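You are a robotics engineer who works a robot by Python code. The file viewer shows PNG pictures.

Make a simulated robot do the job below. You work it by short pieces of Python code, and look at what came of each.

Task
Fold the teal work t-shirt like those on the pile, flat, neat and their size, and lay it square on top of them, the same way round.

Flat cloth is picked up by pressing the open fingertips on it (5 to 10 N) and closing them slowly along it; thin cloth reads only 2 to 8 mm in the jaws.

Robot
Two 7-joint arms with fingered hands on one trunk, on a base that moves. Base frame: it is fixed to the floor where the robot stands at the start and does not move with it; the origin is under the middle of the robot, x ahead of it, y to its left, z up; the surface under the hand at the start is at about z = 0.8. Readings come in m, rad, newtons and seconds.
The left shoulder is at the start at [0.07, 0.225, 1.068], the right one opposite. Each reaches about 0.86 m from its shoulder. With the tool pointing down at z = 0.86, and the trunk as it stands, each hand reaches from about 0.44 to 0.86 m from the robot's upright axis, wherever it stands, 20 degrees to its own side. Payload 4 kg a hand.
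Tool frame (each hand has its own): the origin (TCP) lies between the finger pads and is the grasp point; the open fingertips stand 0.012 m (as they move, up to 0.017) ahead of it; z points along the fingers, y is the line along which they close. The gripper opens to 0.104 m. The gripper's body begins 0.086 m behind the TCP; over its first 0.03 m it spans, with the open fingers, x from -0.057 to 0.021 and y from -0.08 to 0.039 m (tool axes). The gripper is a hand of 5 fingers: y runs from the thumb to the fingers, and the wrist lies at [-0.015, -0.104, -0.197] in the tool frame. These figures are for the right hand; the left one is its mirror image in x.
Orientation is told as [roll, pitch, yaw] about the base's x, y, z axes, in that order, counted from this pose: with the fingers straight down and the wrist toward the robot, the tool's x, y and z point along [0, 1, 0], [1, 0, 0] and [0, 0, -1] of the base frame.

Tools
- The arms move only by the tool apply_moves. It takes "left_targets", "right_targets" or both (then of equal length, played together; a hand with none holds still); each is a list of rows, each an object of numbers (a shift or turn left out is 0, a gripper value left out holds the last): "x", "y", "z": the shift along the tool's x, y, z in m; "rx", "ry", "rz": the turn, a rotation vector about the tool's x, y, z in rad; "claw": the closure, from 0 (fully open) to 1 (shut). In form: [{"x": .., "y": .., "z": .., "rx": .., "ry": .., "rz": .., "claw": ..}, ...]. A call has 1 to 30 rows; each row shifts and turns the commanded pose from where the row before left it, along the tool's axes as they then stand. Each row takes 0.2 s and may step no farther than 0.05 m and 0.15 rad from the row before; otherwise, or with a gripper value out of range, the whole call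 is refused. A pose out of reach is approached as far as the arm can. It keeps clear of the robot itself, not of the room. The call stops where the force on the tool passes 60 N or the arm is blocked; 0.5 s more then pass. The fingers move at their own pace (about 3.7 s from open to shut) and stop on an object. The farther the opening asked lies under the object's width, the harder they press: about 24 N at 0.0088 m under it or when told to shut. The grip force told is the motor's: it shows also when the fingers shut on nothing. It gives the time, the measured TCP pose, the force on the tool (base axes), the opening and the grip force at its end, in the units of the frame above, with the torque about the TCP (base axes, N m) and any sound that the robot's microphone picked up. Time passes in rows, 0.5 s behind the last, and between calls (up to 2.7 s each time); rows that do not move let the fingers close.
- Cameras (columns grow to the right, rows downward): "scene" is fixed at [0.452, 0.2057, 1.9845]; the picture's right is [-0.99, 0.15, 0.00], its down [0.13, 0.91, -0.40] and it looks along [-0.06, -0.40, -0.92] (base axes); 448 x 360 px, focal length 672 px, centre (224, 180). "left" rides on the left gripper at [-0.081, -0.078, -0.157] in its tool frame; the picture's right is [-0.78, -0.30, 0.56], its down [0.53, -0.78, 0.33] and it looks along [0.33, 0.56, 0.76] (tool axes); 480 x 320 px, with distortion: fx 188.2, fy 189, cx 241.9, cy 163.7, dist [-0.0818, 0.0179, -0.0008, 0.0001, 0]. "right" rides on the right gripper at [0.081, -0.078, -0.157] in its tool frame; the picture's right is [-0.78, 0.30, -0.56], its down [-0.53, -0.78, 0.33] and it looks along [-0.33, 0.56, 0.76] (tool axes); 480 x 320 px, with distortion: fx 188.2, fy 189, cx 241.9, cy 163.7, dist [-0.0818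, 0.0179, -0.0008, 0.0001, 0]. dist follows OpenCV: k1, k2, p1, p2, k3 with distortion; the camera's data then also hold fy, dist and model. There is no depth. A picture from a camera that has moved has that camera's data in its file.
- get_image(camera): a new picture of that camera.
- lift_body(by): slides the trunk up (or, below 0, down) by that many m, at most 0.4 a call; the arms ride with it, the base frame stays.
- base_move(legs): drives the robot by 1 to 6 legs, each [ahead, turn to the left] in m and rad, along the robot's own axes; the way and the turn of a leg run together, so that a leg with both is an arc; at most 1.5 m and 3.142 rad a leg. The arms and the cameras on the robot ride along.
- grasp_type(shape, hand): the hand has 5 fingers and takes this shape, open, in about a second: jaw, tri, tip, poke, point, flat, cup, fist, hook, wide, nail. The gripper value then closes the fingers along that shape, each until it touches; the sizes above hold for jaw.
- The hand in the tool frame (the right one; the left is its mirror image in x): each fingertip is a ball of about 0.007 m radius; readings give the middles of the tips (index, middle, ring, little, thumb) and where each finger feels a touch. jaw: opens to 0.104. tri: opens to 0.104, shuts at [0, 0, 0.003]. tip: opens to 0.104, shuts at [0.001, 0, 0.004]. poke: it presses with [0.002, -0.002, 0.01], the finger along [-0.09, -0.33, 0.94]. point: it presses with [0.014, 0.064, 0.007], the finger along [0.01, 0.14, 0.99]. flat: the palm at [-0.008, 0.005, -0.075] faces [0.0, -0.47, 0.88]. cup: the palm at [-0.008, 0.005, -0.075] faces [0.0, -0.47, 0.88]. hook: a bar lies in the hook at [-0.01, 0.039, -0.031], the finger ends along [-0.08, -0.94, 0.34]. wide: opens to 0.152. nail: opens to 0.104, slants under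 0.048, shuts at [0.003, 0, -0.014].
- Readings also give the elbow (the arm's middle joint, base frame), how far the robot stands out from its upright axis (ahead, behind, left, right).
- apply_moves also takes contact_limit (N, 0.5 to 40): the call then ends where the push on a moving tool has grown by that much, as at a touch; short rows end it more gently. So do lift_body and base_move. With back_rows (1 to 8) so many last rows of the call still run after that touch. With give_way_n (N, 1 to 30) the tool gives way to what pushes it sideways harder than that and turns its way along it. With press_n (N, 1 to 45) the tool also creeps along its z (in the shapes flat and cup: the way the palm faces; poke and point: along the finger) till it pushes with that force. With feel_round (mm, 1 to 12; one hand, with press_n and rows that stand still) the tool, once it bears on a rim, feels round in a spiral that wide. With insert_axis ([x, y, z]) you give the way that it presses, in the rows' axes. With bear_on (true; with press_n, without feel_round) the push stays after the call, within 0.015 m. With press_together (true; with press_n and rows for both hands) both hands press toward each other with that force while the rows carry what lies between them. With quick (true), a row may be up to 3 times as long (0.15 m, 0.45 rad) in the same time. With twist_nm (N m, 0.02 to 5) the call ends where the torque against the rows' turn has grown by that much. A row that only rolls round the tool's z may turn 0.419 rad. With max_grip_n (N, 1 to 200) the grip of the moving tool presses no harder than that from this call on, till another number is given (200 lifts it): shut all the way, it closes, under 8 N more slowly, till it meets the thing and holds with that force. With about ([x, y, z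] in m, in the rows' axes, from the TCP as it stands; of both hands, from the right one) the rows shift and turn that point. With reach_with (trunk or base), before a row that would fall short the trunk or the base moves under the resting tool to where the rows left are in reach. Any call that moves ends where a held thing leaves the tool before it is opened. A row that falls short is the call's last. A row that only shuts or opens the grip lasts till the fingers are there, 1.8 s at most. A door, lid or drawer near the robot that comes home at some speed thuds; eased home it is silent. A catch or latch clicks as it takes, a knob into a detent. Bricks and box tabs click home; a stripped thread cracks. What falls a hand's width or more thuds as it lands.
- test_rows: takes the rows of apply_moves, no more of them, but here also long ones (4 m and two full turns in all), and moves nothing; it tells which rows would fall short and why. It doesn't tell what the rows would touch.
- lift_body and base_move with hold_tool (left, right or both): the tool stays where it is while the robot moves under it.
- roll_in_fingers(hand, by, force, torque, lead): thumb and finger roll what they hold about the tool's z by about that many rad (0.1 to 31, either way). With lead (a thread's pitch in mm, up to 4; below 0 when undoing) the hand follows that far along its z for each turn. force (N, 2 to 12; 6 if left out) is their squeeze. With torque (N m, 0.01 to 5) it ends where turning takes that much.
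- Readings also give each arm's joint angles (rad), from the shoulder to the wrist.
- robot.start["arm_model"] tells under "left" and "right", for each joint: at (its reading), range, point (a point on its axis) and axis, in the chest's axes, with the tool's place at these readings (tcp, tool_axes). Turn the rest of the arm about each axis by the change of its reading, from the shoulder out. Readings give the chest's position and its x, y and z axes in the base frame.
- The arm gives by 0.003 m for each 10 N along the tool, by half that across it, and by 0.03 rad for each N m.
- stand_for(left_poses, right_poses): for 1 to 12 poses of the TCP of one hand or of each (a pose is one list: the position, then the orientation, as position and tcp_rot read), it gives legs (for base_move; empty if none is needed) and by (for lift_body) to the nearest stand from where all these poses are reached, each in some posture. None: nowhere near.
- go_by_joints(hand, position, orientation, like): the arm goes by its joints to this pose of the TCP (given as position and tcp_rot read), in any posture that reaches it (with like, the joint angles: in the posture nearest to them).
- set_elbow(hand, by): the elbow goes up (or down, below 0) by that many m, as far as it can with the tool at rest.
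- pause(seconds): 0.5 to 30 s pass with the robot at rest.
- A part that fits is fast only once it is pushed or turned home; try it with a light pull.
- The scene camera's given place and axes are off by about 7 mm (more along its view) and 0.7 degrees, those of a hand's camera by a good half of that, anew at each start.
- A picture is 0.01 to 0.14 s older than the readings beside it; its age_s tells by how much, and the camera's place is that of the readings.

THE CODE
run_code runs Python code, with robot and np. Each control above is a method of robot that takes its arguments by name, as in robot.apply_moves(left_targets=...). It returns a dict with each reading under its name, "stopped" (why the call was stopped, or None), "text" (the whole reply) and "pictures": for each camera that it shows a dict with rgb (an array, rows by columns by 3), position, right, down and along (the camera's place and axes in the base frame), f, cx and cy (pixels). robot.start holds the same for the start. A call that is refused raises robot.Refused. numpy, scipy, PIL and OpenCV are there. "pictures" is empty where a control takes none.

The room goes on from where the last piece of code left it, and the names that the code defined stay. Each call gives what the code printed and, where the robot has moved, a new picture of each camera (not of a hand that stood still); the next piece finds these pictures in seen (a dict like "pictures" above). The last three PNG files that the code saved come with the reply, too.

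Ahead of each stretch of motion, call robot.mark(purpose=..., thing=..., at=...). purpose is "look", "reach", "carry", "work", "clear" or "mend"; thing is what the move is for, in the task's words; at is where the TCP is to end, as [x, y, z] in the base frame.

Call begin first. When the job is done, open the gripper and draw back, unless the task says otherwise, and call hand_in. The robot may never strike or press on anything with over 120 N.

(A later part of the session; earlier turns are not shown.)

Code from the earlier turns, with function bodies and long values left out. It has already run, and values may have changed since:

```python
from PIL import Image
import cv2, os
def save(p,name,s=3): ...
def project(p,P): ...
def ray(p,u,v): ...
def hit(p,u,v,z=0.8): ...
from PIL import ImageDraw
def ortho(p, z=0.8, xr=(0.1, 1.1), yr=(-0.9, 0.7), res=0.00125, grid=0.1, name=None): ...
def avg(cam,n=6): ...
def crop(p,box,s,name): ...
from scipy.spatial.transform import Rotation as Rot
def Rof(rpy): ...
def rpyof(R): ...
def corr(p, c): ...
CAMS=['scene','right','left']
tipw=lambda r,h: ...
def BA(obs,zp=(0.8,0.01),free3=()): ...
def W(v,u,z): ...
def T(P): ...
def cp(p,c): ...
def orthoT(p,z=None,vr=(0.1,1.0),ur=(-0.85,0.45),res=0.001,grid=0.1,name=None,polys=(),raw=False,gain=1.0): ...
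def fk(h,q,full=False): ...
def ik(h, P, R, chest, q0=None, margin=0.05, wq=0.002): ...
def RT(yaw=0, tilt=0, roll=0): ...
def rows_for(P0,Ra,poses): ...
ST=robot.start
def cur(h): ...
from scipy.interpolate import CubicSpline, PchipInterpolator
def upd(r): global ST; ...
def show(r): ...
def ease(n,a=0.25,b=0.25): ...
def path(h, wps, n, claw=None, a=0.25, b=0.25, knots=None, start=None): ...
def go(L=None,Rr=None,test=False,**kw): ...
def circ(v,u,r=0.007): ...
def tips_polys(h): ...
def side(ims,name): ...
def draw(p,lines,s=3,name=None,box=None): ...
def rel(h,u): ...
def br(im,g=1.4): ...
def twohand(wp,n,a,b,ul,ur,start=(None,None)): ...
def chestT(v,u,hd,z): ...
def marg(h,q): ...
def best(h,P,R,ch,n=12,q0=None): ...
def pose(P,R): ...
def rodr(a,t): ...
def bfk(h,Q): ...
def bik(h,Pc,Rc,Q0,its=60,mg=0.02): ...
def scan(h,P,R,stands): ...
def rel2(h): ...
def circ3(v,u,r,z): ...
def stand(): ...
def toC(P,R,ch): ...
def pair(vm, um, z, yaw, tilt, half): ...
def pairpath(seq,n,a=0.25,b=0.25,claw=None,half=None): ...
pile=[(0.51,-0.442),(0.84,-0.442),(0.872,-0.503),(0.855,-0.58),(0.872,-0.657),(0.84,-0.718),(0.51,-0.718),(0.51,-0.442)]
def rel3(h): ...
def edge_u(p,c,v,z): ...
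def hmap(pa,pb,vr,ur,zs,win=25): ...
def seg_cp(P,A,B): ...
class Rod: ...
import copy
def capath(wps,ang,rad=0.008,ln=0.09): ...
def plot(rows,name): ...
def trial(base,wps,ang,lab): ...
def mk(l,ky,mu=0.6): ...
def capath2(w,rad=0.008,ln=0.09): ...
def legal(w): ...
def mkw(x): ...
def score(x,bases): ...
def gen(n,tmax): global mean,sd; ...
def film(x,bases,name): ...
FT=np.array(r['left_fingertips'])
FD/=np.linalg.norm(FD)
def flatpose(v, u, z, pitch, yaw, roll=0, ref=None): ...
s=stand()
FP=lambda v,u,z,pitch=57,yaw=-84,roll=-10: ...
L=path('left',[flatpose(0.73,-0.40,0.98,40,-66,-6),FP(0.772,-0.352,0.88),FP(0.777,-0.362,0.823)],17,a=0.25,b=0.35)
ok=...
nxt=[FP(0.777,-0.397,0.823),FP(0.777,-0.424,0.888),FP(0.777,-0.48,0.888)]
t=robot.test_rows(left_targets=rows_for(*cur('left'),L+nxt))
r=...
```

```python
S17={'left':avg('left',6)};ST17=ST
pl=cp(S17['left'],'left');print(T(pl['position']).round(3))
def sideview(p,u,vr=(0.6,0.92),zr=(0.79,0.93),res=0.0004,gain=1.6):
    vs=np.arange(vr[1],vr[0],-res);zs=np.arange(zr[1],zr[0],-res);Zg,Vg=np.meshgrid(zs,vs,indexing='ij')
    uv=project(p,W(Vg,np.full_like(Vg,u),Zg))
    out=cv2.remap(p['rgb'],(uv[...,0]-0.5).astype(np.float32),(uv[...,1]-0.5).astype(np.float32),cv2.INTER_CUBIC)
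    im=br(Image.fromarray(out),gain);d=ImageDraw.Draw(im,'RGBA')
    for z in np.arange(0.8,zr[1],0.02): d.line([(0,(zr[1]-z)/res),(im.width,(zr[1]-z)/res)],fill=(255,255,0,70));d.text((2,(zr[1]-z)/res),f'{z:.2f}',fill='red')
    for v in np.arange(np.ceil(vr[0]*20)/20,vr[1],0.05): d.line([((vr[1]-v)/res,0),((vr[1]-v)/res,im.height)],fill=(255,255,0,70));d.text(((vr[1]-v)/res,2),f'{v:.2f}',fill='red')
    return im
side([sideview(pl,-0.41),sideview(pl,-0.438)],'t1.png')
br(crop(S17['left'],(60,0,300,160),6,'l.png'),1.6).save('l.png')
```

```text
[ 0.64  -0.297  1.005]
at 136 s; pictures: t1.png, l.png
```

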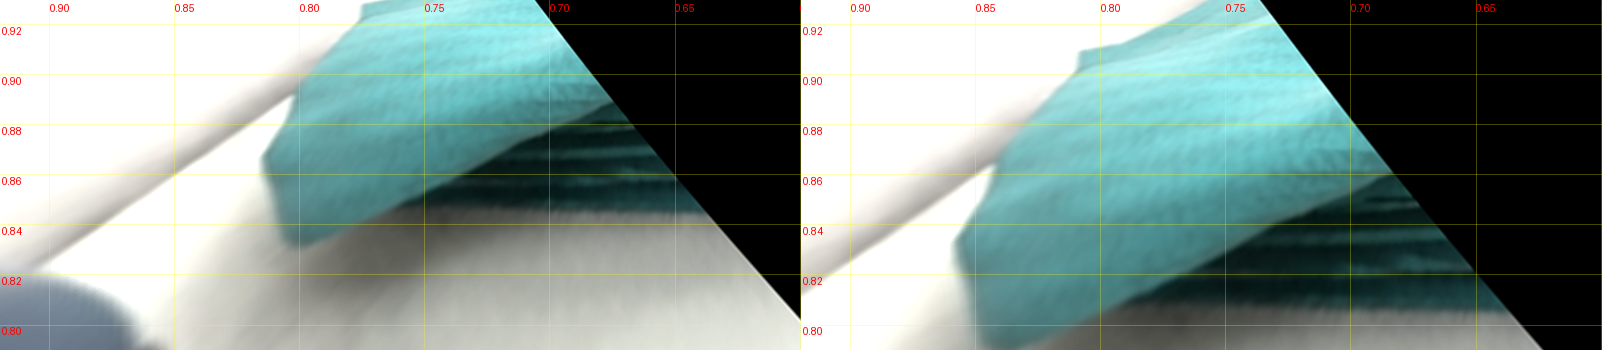

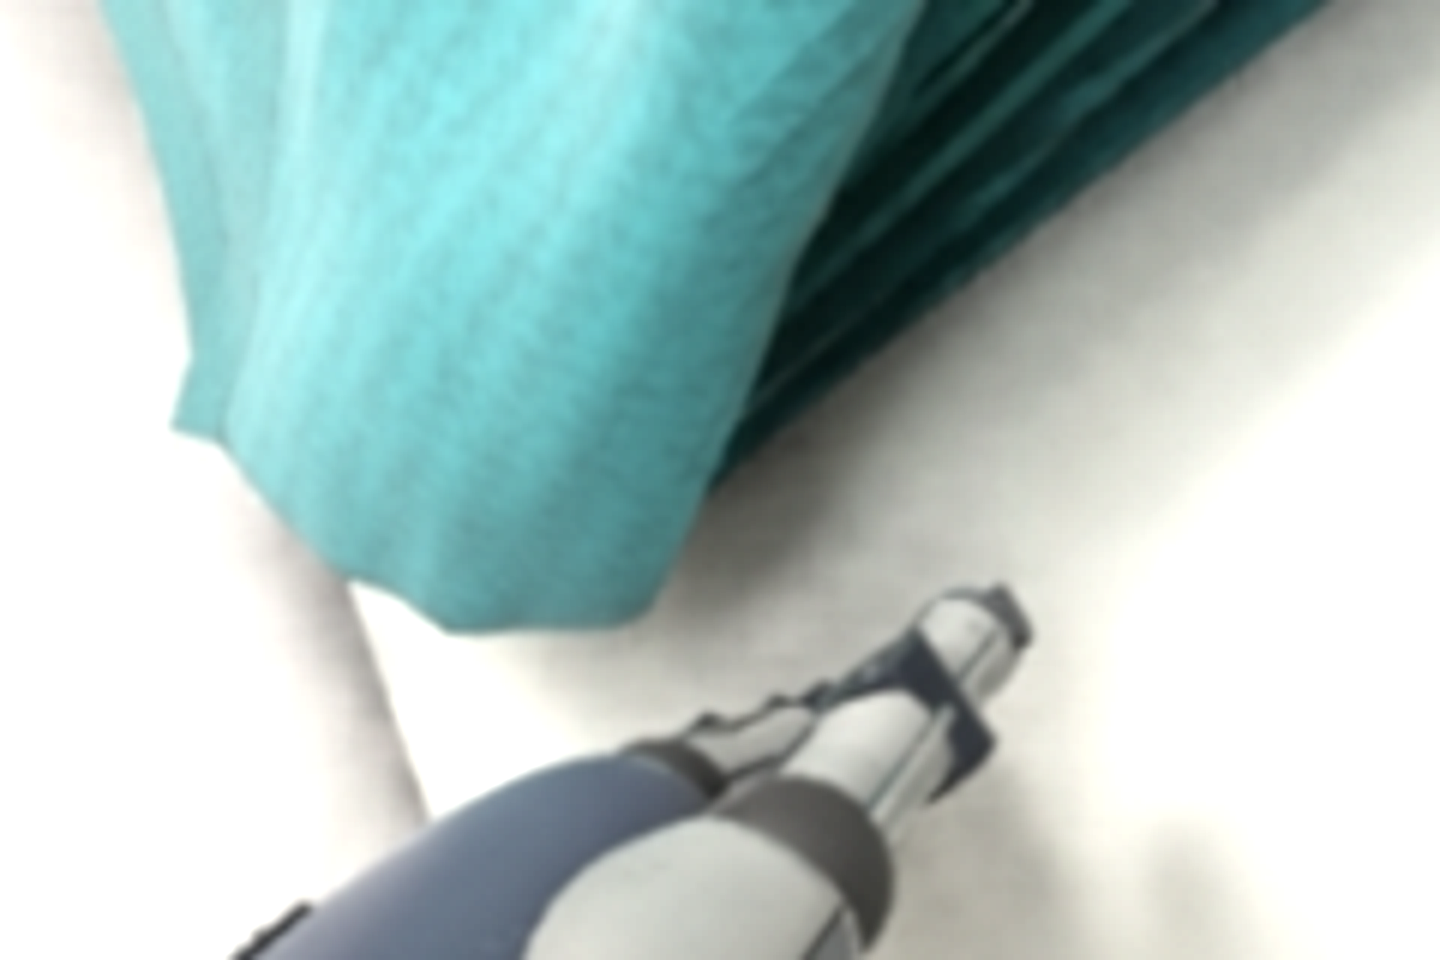

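```python
L=path('left',[FP(0.787,-0.385,0.821),FP(0.788,-0.404,0.826),FP(0.787,-0.414,0.858),FP(0.785,-0.424,0.888)],16,a=0.2,b=0.25)
t=go(L,test=True)
if 'every row is in reach' in t['text']:
    r=go(L);print(T(tipw(r,'left')).round(3))
    S18={c:avg(c,3) for c in CAMS}
    side([br(crop(S18['left'],(60,0,300,180),4,'l.png'),1.5),br(crop(S18['scene'],(0,0,150,120),4,'l.png'),1.5)],'l.png')
```

```text
every row is in reach
left 
left_targets max step 0.0103 0.002
stopped None t 139.9 chest [-0.0878, -0.3604, 1.1347]
left vuz [ 0.753  -0.3352  0.916 ] rpy [  9.7  28.  -87.5] F [0.3 0.1 0.3] w 0.0 g 0.1 q [1.358, 0.51, -1.0, 0.852, 1.105, -1.571, -0.731]
right vuz [ 0.4196 -0.8548  1.0592] rpy [ -0.1  -8.  -28.7] F [-3.   0.8 -0.6] w 0.0385 g 0.1 q [1.056, 0.885, -0.517, 1.915, 0.988, -1.595, 0.49]
[[ 0.764 -0.427  0.889]
 [ 0.789 -0.432  0.885]
 [ 0.808 -0.424  0.895]
 [ 0.823 -0.402  0.918]
 [ 0.726 -0.415  0.924]]
at 140 s; pictures: scene, left, l.png
```

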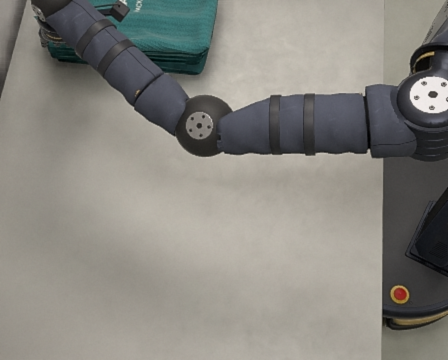

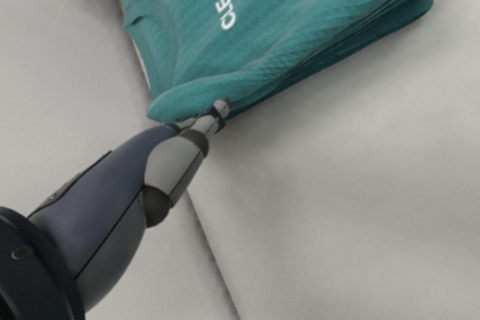

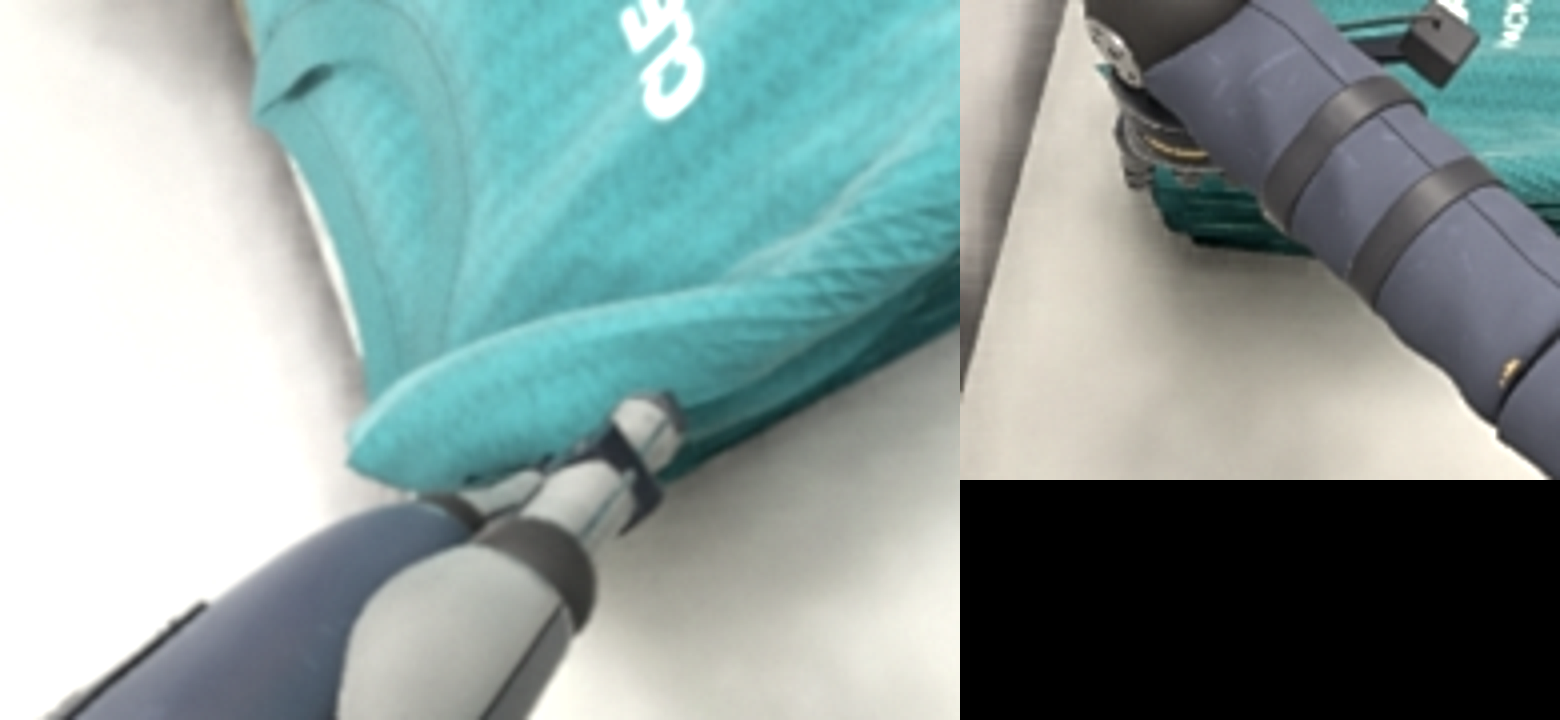

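```python
for pitch in (68,63,57):
    L=path('left',[FP(0.783,-0.466,0.884,pitch=pitch,yaw=-86,roll=-11)],10,a=0.25,b=0.3)
    t=go(L,test=True)
    if 'every row is in reach' in t['text']: break
if 'every row is in reach' in t['text']:
    r=go(L);print(pitch,T(tipw(r,'left')).round(3))
    S19={c:avg(c,3) for c in CAMS}
    side([br(crop(S19['left'],(60,0,360,200),3,'l.png'),1.5),br(crop(S19['scene'],(0,0,150,120),4,'l.png'),1.5)],'l.png')
```

```text
every row is in reach
left 
left_targets max step 0.0069 0.027
stopped None t 142.6 chest [-0.0881, -0.3605, 1.1347]
left vuz [ 0.7516 -0.3841  0.929 ] rpy [ 13.2  39.1 -87.5] F [0.6 1.  1.6] w 0.0958 g 0.1 q [1.477, 0.241, -1.114, 0.531, 0.986, -1.613, -0.798]
right vuz [ 0.4194 -0.8549  1.0591] rpy [ -0.1  -8.  -28.7] F [-1.2  0.3  0.3] w 0.0385 g 0.0 q [1.056, 0.885, -0.517, 1.915, 0.988, -1.595, 0.49]
68 [[ 0.761 -0.478  0.888]
 [ 0.785 -0.475  0.879]
 [ 0.804 -0.468  0.891]
 [ 0.819 -0.452  0.917]
 [ 0.722 -0.463  0.921]]
at 144 s; pictures: scene, left, l.png
```

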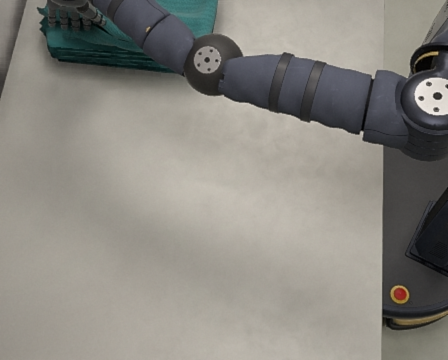

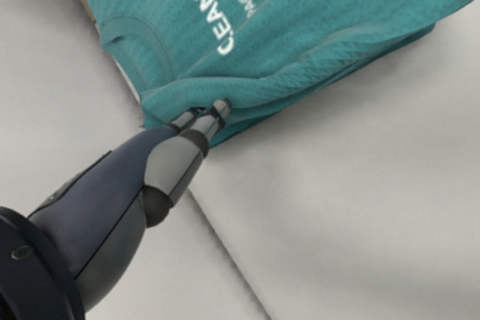

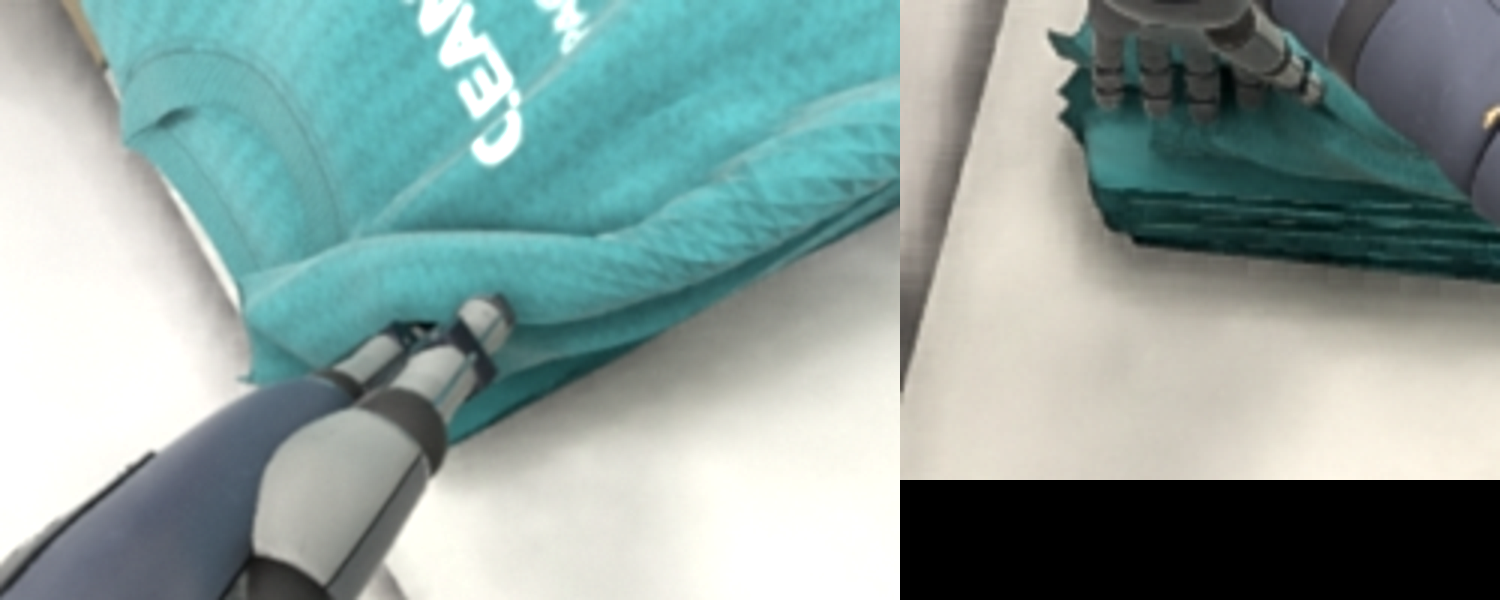

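```python
L=path('left',[FP(0.782,-0.43,0.884,pitch=68,yaw=-86,roll=-11),FP(0.775,-0.385,0.886,pitch=64,yaw=-85,roll=-11),FP(0.755,-0.355,0.91,pitch=55,yaw=-80,roll=-10)],15,a=0.3,b=0.3)
t=go(L,test=True)
if 'every row is in reach' in t['text']:
    r=go(L);print(T(tipw(r,'left')).round(3))
    S20={c:avg(c,4) for c in CAMS}
    side([br(crop(S20['left'],(60,0,360,200),3,'l.png'),1.5),br(crop(S20['scene'],(0,0,150,120),4,'l.png'),1.5)],'l.png')
    side([orthoT(cp(S20[c],c),z=0.875,vr=(0.46,0.94),ur=(-0.78,-0.35),res=0.0008,grid=0.05,gain=1.3,polys=[pile]) for c in CAMS],'t1.png')
```

```text
every row is in reach
left 
left_targets max step 0.0136 0.042
stopped None t 146.8 chest [-0.0878, -0.3606, 1.1349]
left vuz [ 0.7165 -0.2685  0.9345] rpy [  9.4  26.3 -84.5] F [ 0.4 -0.7 -0.5] w 0.0958 g 0.1 q [1.271, 0.77, -0.942, 1.211, 1.189, -1.639, -0.599]
right vuz [ 0.4196 -0.8549  1.0591] rpy [ -0.1  -8.  -28.7] F [-2.3  0.2 -1.7] w 0.0385 g 0.0 q [1.056, 0.887, -0.517, 1.915, 0.988, -1.595, 0.49]
[[ 0.733 -0.364  0.912]
 [ 0.759 -0.366  0.906]
 [ 0.776 -0.354  0.917]
 [ 0.791 -0.332  0.939]
 [ 0.694 -0.349  0.945]]
at 147 s; pictures: scene, left, l.png, t1.png
```

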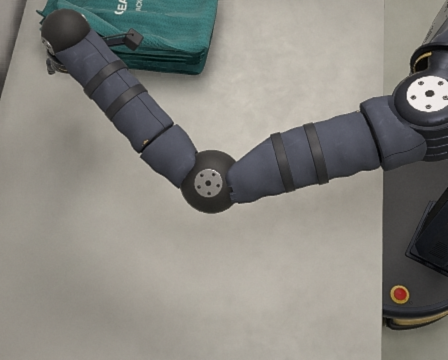

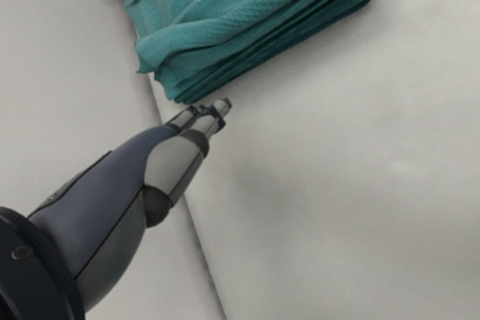

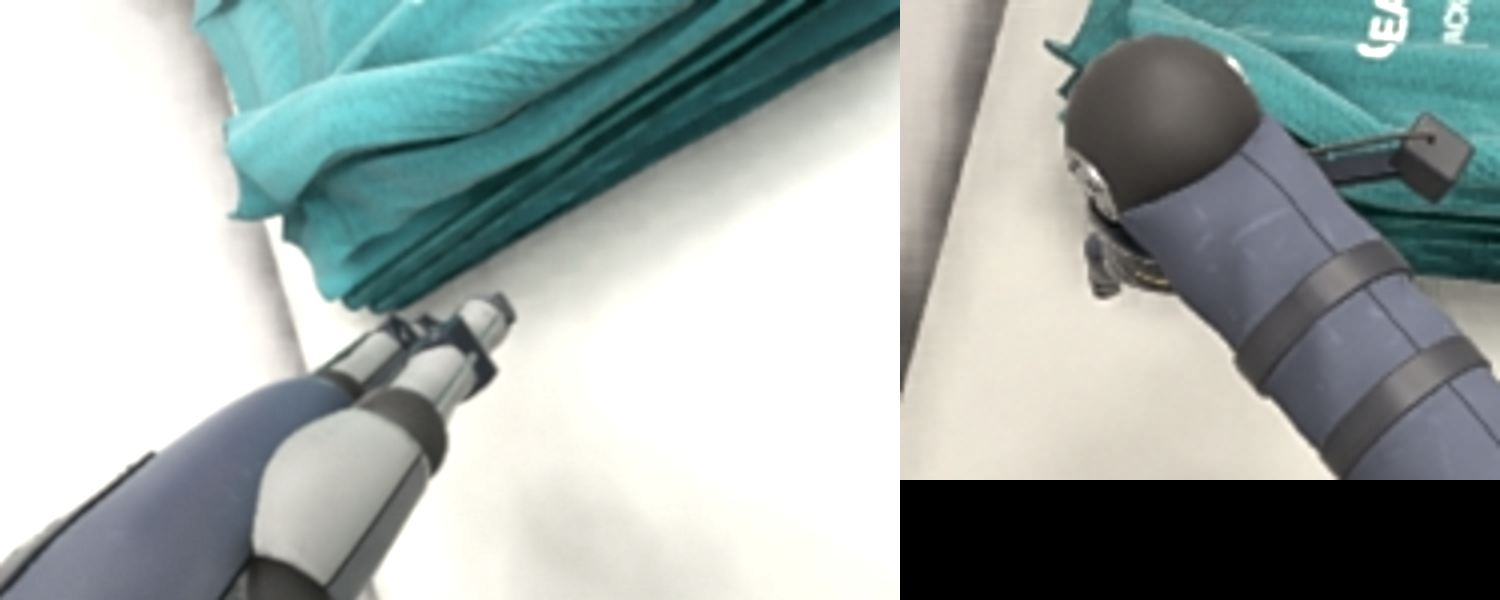

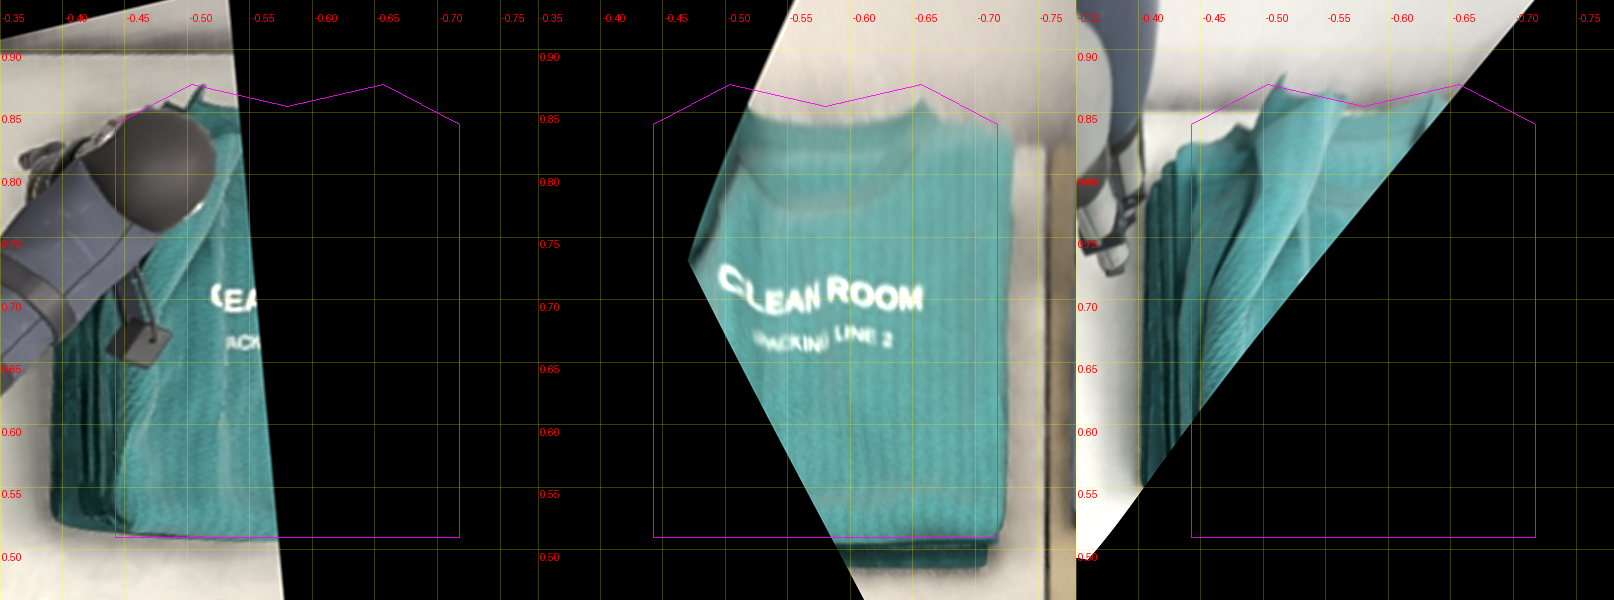

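```python
S20={c:avg(c,8) for c in CAMS};ST20=ST
def gam(im,g=0.7,k=1.25): return Image.fromarray((np.clip((np.asarray(im)/255.)*k,0,1)**g*255).astype(np.uint8))
gam(crop(S20['left'],(115,0,305,115),8,'l.png'),0.9,1.4).save('l.png')
side([gam(crop(S19['scene'],(25,0,135,75),7,'r.png'),0.9,1.4),gam(crop(S20['right'],(0,0,100,110),5,'r.png'),0.9,1.3)],'r.png')
for c in CAMS: print(c,T(cp(S20[c],c)['position']).round(3))
```

```text
scene [0.395 0.305 1.982]
right [ 0.343 -0.751  1.202]
left [ 0.612 -0.295  1.088]
at 147 s; pictures: l.png, r.png
```

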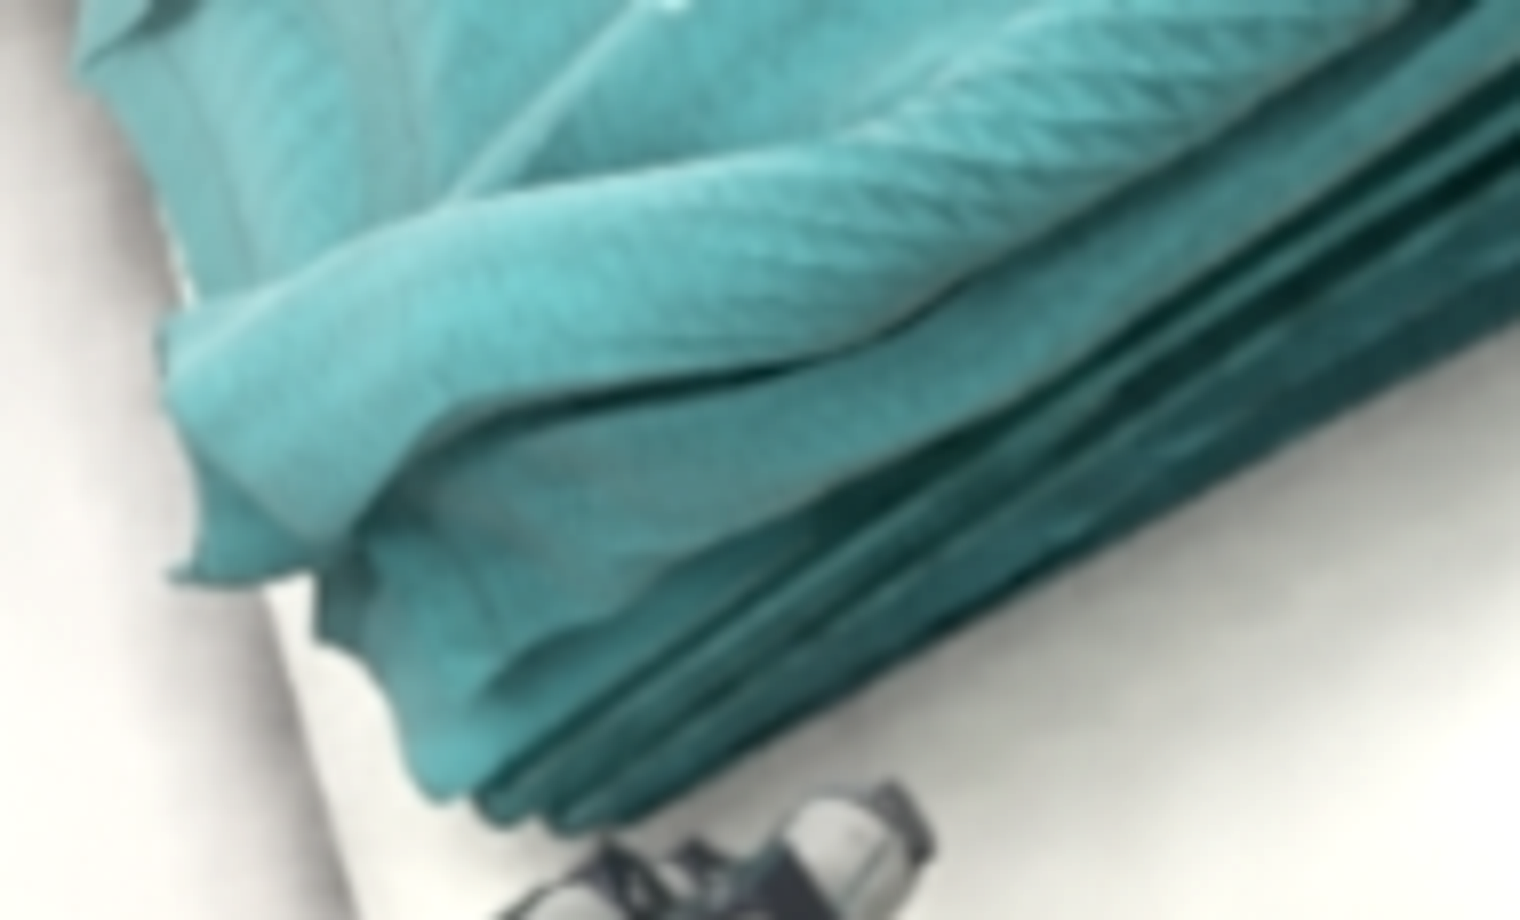

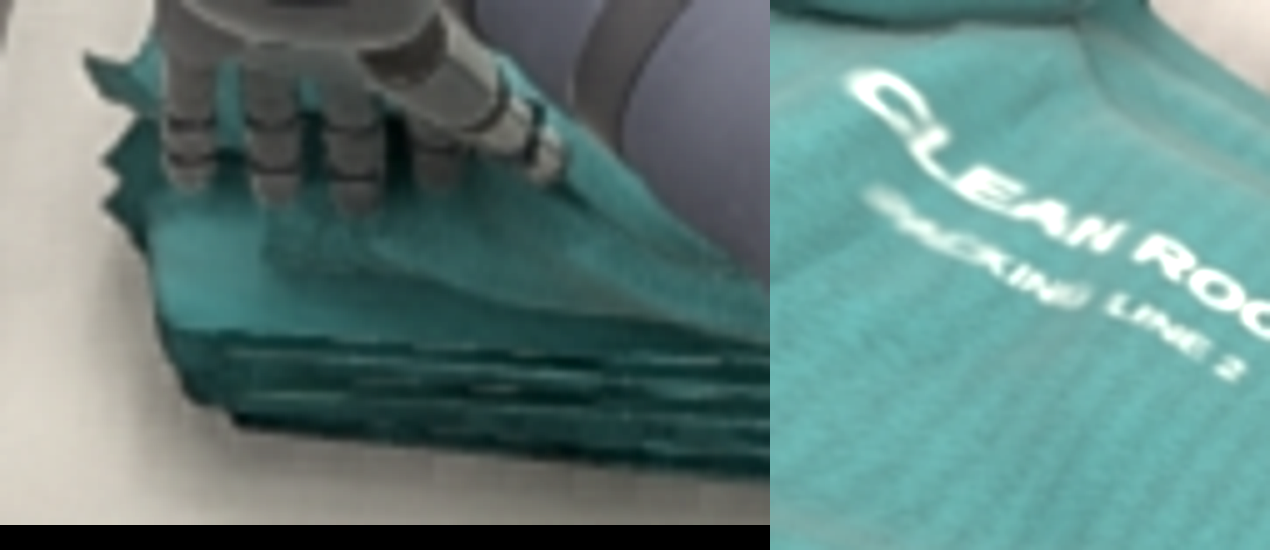

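```python
def tri(*obs):
    A=np.zeros((3,3));b=np.zeros(3)
    for p,u,v in obs:
        d=ray(p,u,v);M=np.eye(3)-np.outer(d,d);A+=M;b+=M@p['position']
    P=np.linalg.solve(A,b);return T(P).round(3),[round(float(np.linalg.norm(project(p,P)-[u,v])),1) for p,u,v in obs]
l20,l19,s19,s20=cp(S20['left'],'left'),cp(S19['left'],'left'),cp(S19['scene'],'scene'),cp(S20['scene'],'scene')
print('collar pt',tri((l20,136.3,71.9),(s20,37.6,10.5)),tri((l20,136.3,71.9),(l19,139.5,126.7)))
print('crest end',tri((l20,135.6,46),(l19,142,101)))
print('hem corner',tri((l20,175,87.5),(s19,62.4,35.7)))
print('crest kink',tri((l20,115+840/8,140/8),(l19,60+615/3,237/3)))
for n,(a,b) in {'foot far':(320,545),'foot mid':(450,412),'foot':(820,360),'crest':(450,205),'crest2':(650,168)}.items():
    print(n,[T(hit(l20,115+a/8,b/8,z)).round(3).tolist() for z in (0.875,0.89,0.905,0.92,0.935)])
r20=cp(S20['right'],'right');print('C',tri((r20,20,17),(l19,60+490/3,155/3)))
def arch(l,ky,mu,xa=0.03,xc=0.052,H=0.06):
    s=Rod(l,ky,mu)
    c=np.array([(0.27,0.009),(0.14,0.009),(0.10,0.02),(xc+0.024,0.028),(xc+0.016,H-0.012),(xc,H),(xc-0.017,H-0.012),(xa-0.008,0.016),(xa,0.004),(xa+0.007,0.014),(xc-0.010,H-0.016),(xc,H-0.007),(xc+0.009,H-0.016),(xc+0.016,0.018),(0.10,0.003),(0.16,0.003)])
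    k=np.r_[0,np.cumsum(np.linalg.norm(np.diff(c,axis=0),axis=1))];f=PchipInterpolator(k,c)(np.linspace(0,k[-1],3000))
    a=np.r_[0,np.cumsum(np.linalg.norm(np.diff(f,axis=0),axis=1))];q=np.arange(0,a[-1],s.h)
    s.X=np.stack([np.interp(q,a,f[:,0]),np.interp(q,a,f[:,1])],1);s.V=np.zeros_like(s.X);s.N=len(q);s.t0=s.ang()*0.85;s.run(0.3);return s
ab=[arch(0.036,45,0.7),arch(0.042,22,0.5)]
def film2(b,w):
    w=np.array(w,float);s=copy.deepcopy(b);cap=capath2(w);out=[(s.X.copy(),[],'start')]
    for a,c in zip(w[:-1,0],w[1:,0]):
        s.run(c-a,lambda t:cap(t+a));out.append((s.X.copy(),cap(c),f'xmin {s.X[:,0].min():.3f} top {s.X[:,1].max():.3f}'))
    return out
rows=[]
for w in ([(0,0.115,0.055,40),(0.4,0.09,0.04,35),(0.8,0.065,0.03,22),(1.2,0.055,0.02,8),(1.6,0.055,0.08,8)],
          [(0,0.11,0.07,60),(0.4,0.075,0.04,55),(0.8,0.04,0.032,40),(1.2,0.025,0.02,20),(1.6,0.025,0.08,20)],
          [(0,0.11,0.08,10),(0.4,0.095,0.06,10),(0.8,0.07,0.042,8),(1.2,0.05,0.02,5),(1.6,0.05,0.08,5)]):
    for b in ab: rows.append(film2(b,w))
plot(rows,'t1.png')
```

```text
collar pt (array([ 0.865, -0.504,  0.887]), [0.1, 0.1]) (array([ 0.889, -0.523,  0.868]), [0.0, 0.0])
crest end (array([ 0.841, -0.538,  0.888]), [2.5, 3.1])
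hem corner (array([ 0.807, -0.452,  0.872]), [3.6, 2.7])
crest kink (array([ 0.684, -0.469,  0.896]), [2.6, 3.3])
foot far [[0.832, -0.495, 0.875], [0.816, -0.481, 0.89], [0.801, -0.467, 0.905], [0.785, -0.453, 0.92], [0.77, -0.438, 0.935]]
foot mid [[0.789, -0.497, 0.875], [0.776, -0.483, 0.89], [0.764, -0.469, 0.905], [0.751, -0.455, 0.92], [0.739, -0.44, 0.935]]
foot [[0.711, -0.457, 0.875], [0.704, -0.446, 0.89], [0.697, -0.434, 0.905], [0.69, -0.423, 0.92], [0.683, -0.412, 0.935]]
crest [[0.775, -0.533, 0.875], [0.763, -0.516, 0.89], [0.752, -0.499, 0.905], [0.74, -0.482, 0.92], [0.729, -0.466, 0.935]]
crest2 [[0.731, -0.508, 0.875], [0.722, -0.493, 0.89], [0.714, -0.478, 0.905], [0.706, -0.463, 0.92], [0.697, -0.448, 0.935]]
C (array([ 0.703, -0.512,  0.892]), [2.3, 3.4])
at 147 s; pictures: t1.png
```

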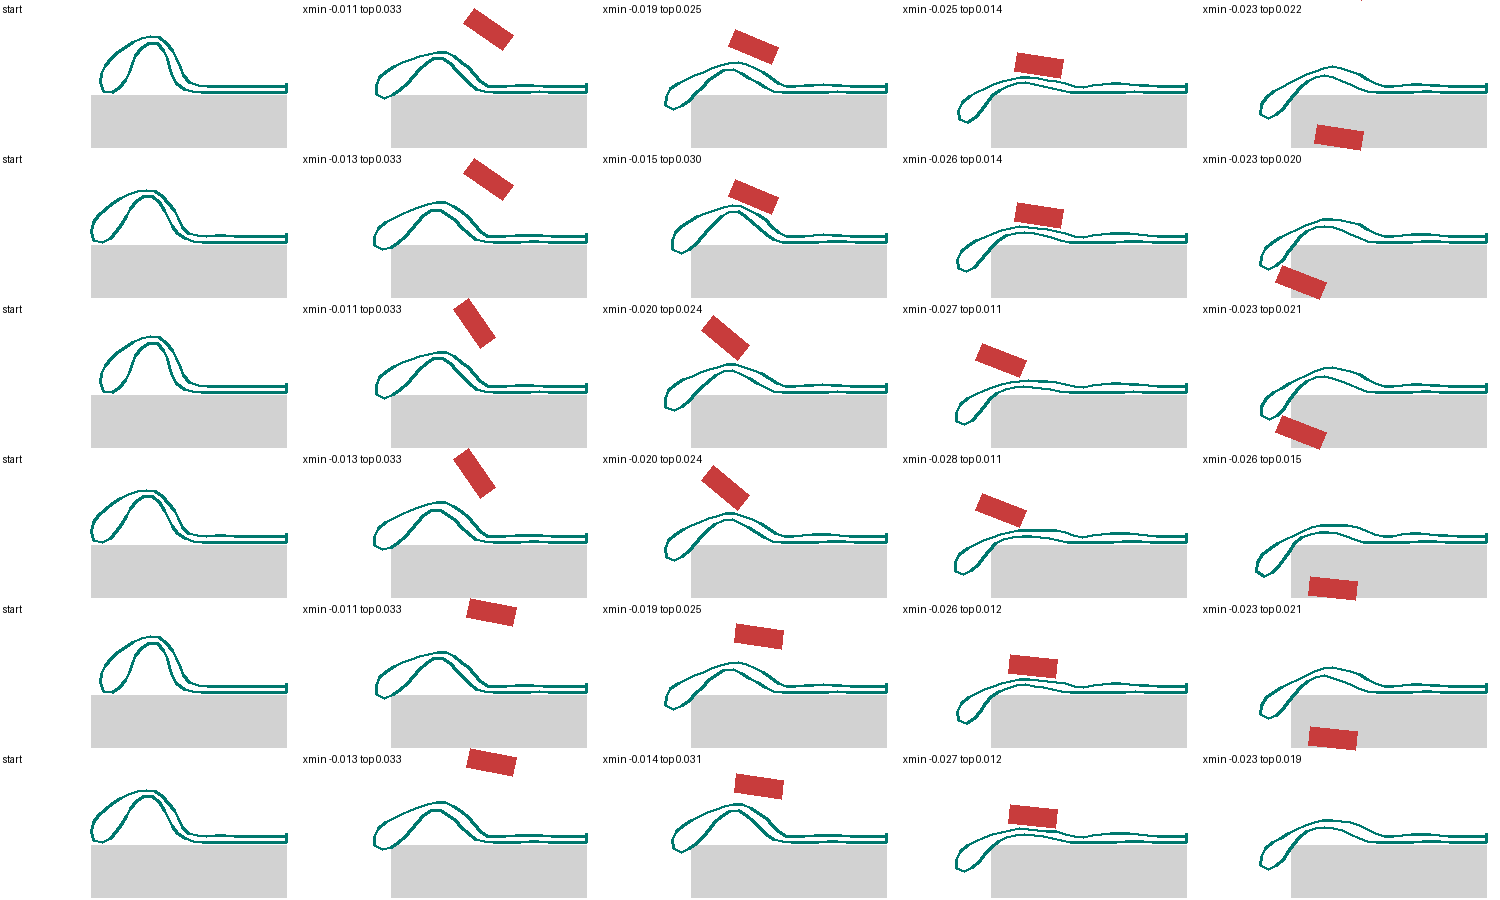

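```python
GP=lambda v,u,z,pitch=14,yaw=-80:flatpose(v,u,z,pitch,yaw,0)
L=path('left',[flatpose(0.765,-0.41,0.962,35,-80,-5),GP(0.783,-0.525,0.957)],12,a=0.25,b=0.35)
nxt=[GP(0.783,-0.53,0.925),GP(0.785,-0.47,0.885,pitch=10)]
t=robot.test_rows(left_targets=rows_for(*cur('left'),L+nxt));print(t['text'].split('left fingertips')[0])
print([T(P+FT@R_.T)[1].round(3).tolist() for P,R_,_ in L[::2]])
if 'every row is in reach' in t['text']:
    r=go(L);print(T(tipw(r,'left')).round(3),T(np.array(r['left_elbow'])))
    S21={c:avg(c,6) for c in CAMS};ST21=ST
    gam(crop(S21['left'],(130,40,430,280),4,'l.png'),0.9,1.4).save('l.png')
    print(T(cp(S21['left'],'left')['position']))
```

```text
every row is in reach

[[0.758, -0.361, 0.906], [0.763, -0.388, 0.935], [0.769, -0.426, 0.961], [0.776, -0.467, 0.968], [0.782, -0.509, 0.963], [0.785, -0.531, 0.956]]
stopped None t 149.5 chest [-0.0878, -0.3605, 1.1349]
left vuz [ 0.7586 -0.4388  0.9159] rpy [ -0.3 -14.1 -93.7] F [-1.2  2.3 -0.1] w 0.0958 g 0.0 q [1.155, 0.497, -0.641, 0.819, 1.522, -1.243, -0.972]
right vuz [ 0.4196 -0.8549  1.0591] rpy [ -0.1  -8.  -28.7] F [-3.   0.3 -1.1] w 0.0385 g 0.1 q [1.056, 0.887, -0.517, 1.915, 0.988, -1.595, 0.49]
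[[ 0.762 -0.526  0.963]
 [ 0.787 -0.534  0.962]
 [ 0.806 -0.521  0.963]
 [ 0.823 -0.492  0.966]
 [ 0.726 -0.489  0.975]] [ 0.46677681 -0.16497699  1.03      ]
[ 0.65621836 -0.34367704  1.04213468]
at 149 s; pictures: scene, left, l.png
```

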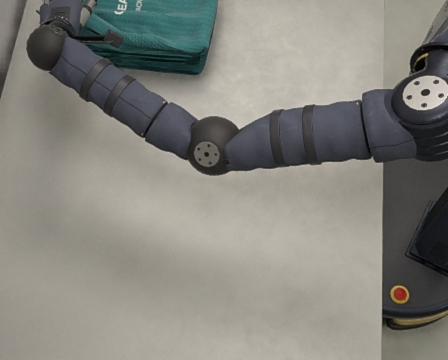

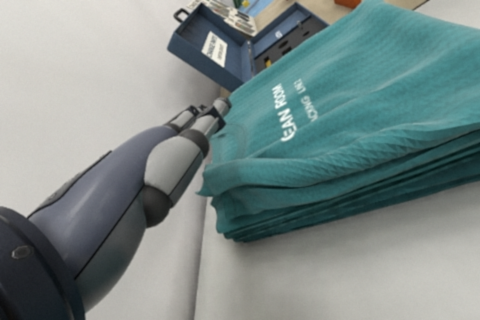

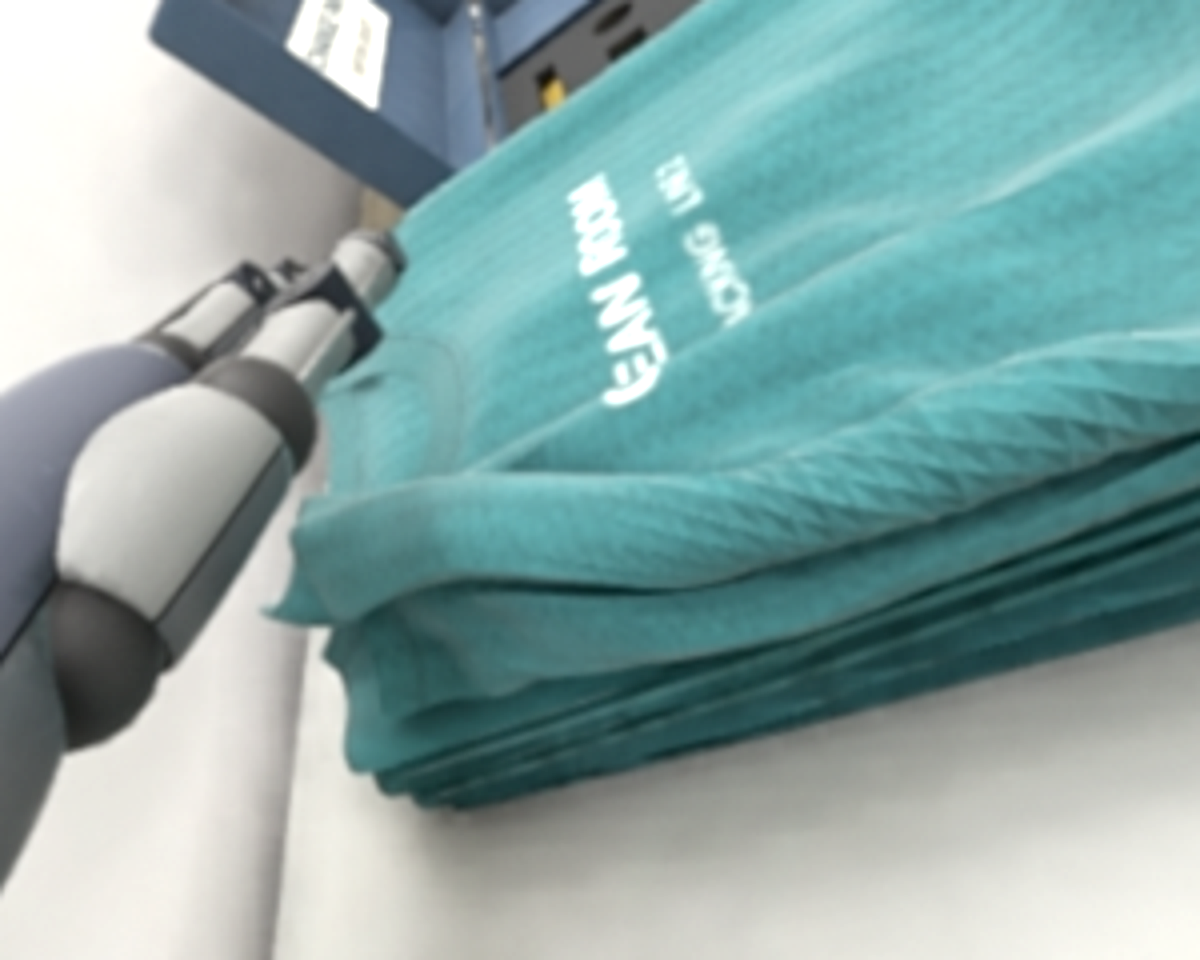

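```python
l21=cp(S21['left'],'left');r20=cp(S20['right'],'right')
curves={
 'L21 crest':(l21,[(130+a/4,40+b/4) for a,b in ((302,500),(360,492),(440,477),(520,473),(620,474),(740,468),(850,428),(1000,352))],(255,0,0)),
 'L21 foot':(l21,[(130+a/4,40+b/4) for a,b in ((335,622),(390,597),(450,580),(540,586),(660,591),(760,572),(900,535))],(255,120,0)),
 'L20 crest':(l20,[(115+a/8,b/8) for a,b in ((165,320),(280,280),(380,228),(520,192),(680,163),(840,140),(1000,30))],(0,0,255)),
 'L20 foot':(l20,[(115+a/8,b/8) for a,b in ((320,548),(390,470),(460,408),(620,382),(820,358),(960,285),(1200,140))],(0,170,255)),
 'L19 crest':(l19,[(60+a/3,b/3) for a,b in ((245,278),(310,255),(360,235),(450,230),(540,235),(615,238),(700,185))],(0,160,0)),
 'R20 base':(r20,[((a-770)/5,b/5) for a,b in ((772,18),(880,26),(980,24),(1075,17))],(200,0,200)),
 'L21 hem':(l21,[(130+a/4,40+b/4) for a,b in ((395,722),(500,692),(620,668),(780,640),(900,595))],(120,120,120)),
 'L20 hem':(l20,[(115+a/8,b/8) for a,b in ((480,700),(600,610),(720,535),(900,450),(1060,350))],(0,0,0))}
ims=[]
for v0 in (0.72,0.76,0.80):
    im=Image.new('RGB',(480,400),'white');d=ImageDraw.Draw(im);f=lambda u,z:((-0.42-u)*4000,(0.95-z)*4000)
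    for u in np.arange(-0.44,-0.54,-0.02): d.line([f(u,0.85),f(u,0.95)],fill=(225,225,225));d.text(f(u,0.95),f'{u:.2f}',fill='black')
    for z in np.arange(0.86,0.95,0.02): d.line([f(-0.42,z),f(-0.54,z)],fill=(225,225,225));d.text(f(-0.42,z),f'{z:.2f}',fill='black')
    for i,(n,(p,pts,col)) in enumerate(curves.items()):
        pts=np.array(pts);pp=np.concatenate([np.linspace(pts[k],pts[k+1],6) for k in range(len(pts)-1)]);o=T(p['position']);ln=[]
        for a,b in pp:
            dd=T(ray(p,a,b));q=o+dd*(v0-o[0])/dd[0]
            if (v0-o[0])/dd[0]>0 and abs(q[2]-0.9)<0.3: ln.append(f(q[1],q[2]))
        if len(ln)>1: d.line(ln,fill=col,width=2)
        d.text((390,290+12*i),n,fill=col)
    d.text((200,385),f'v={v0}',fill='black');ims.append(im)
side(ims,'t1.png')
```

```text
at 149 s; pictures: t1.png
```

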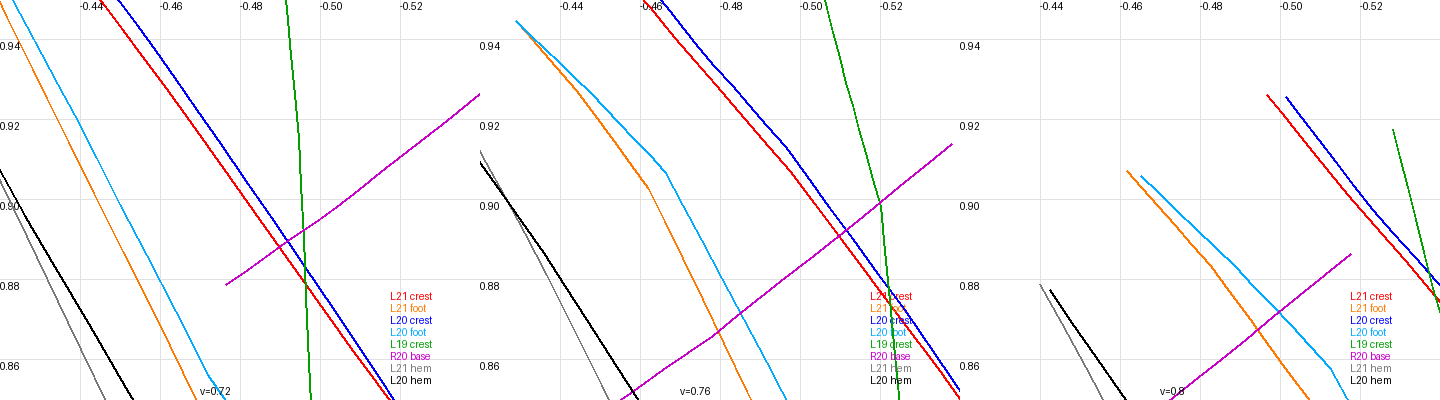

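```python
L=path('left',[GP(0.784,-0.527,0.925),GP(0.784,-0.523,0.909),GP(0.785,-0.497,0.902,pitch=12),GP(0.786,-0.473,0.892,pitch=9)],18,a=0.2,b=0.25)
t=go(L,test=True)
if 'every row is in reach' in t['text']:
    r=go(L);print(T(tipw(r,'left')).round(3))
    S22={c:avg(c,4) for c in CAMS};ST22=ST
    gam(crop(S22['left'],(130,20,430,260),4,'l.png'),0.9,1.4).save('l.png')
```

```text
every row is in reach
left 
left_targets max step 0.0087 0.013
stopped None t 153.1 chest [-0.0878, -0.3604, 1.1344]
left vuz [ 0.7605 -0.3919  0.8429] rpy [ -0.1 -19.1 -94.2] F [-0.4  1.   0.5] w 0.0958 g 0.1 q [1.004, 0.548, -0.56, 0.749, 1.658, -1.19, -1.23]
right vuz [ 0.4196 -0.8548  1.0591] rpy [ -0.1  -8.  -28.7] F [-2.7  1.6 -0.6] w 0.0385 g 0.0 q [1.058, 0.885, -0.517, 1.915, 0.988, -1.597, 0.49]
[[ 0.763 -0.475  0.898]
 [ 0.787 -0.483  0.897]
 [ 0.807 -0.47   0.898]
 [ 0.824 -0.441  0.899]
 [ 0.726 -0.437  0.906]]
at 153 s; pictures: scene, left, l.png
```

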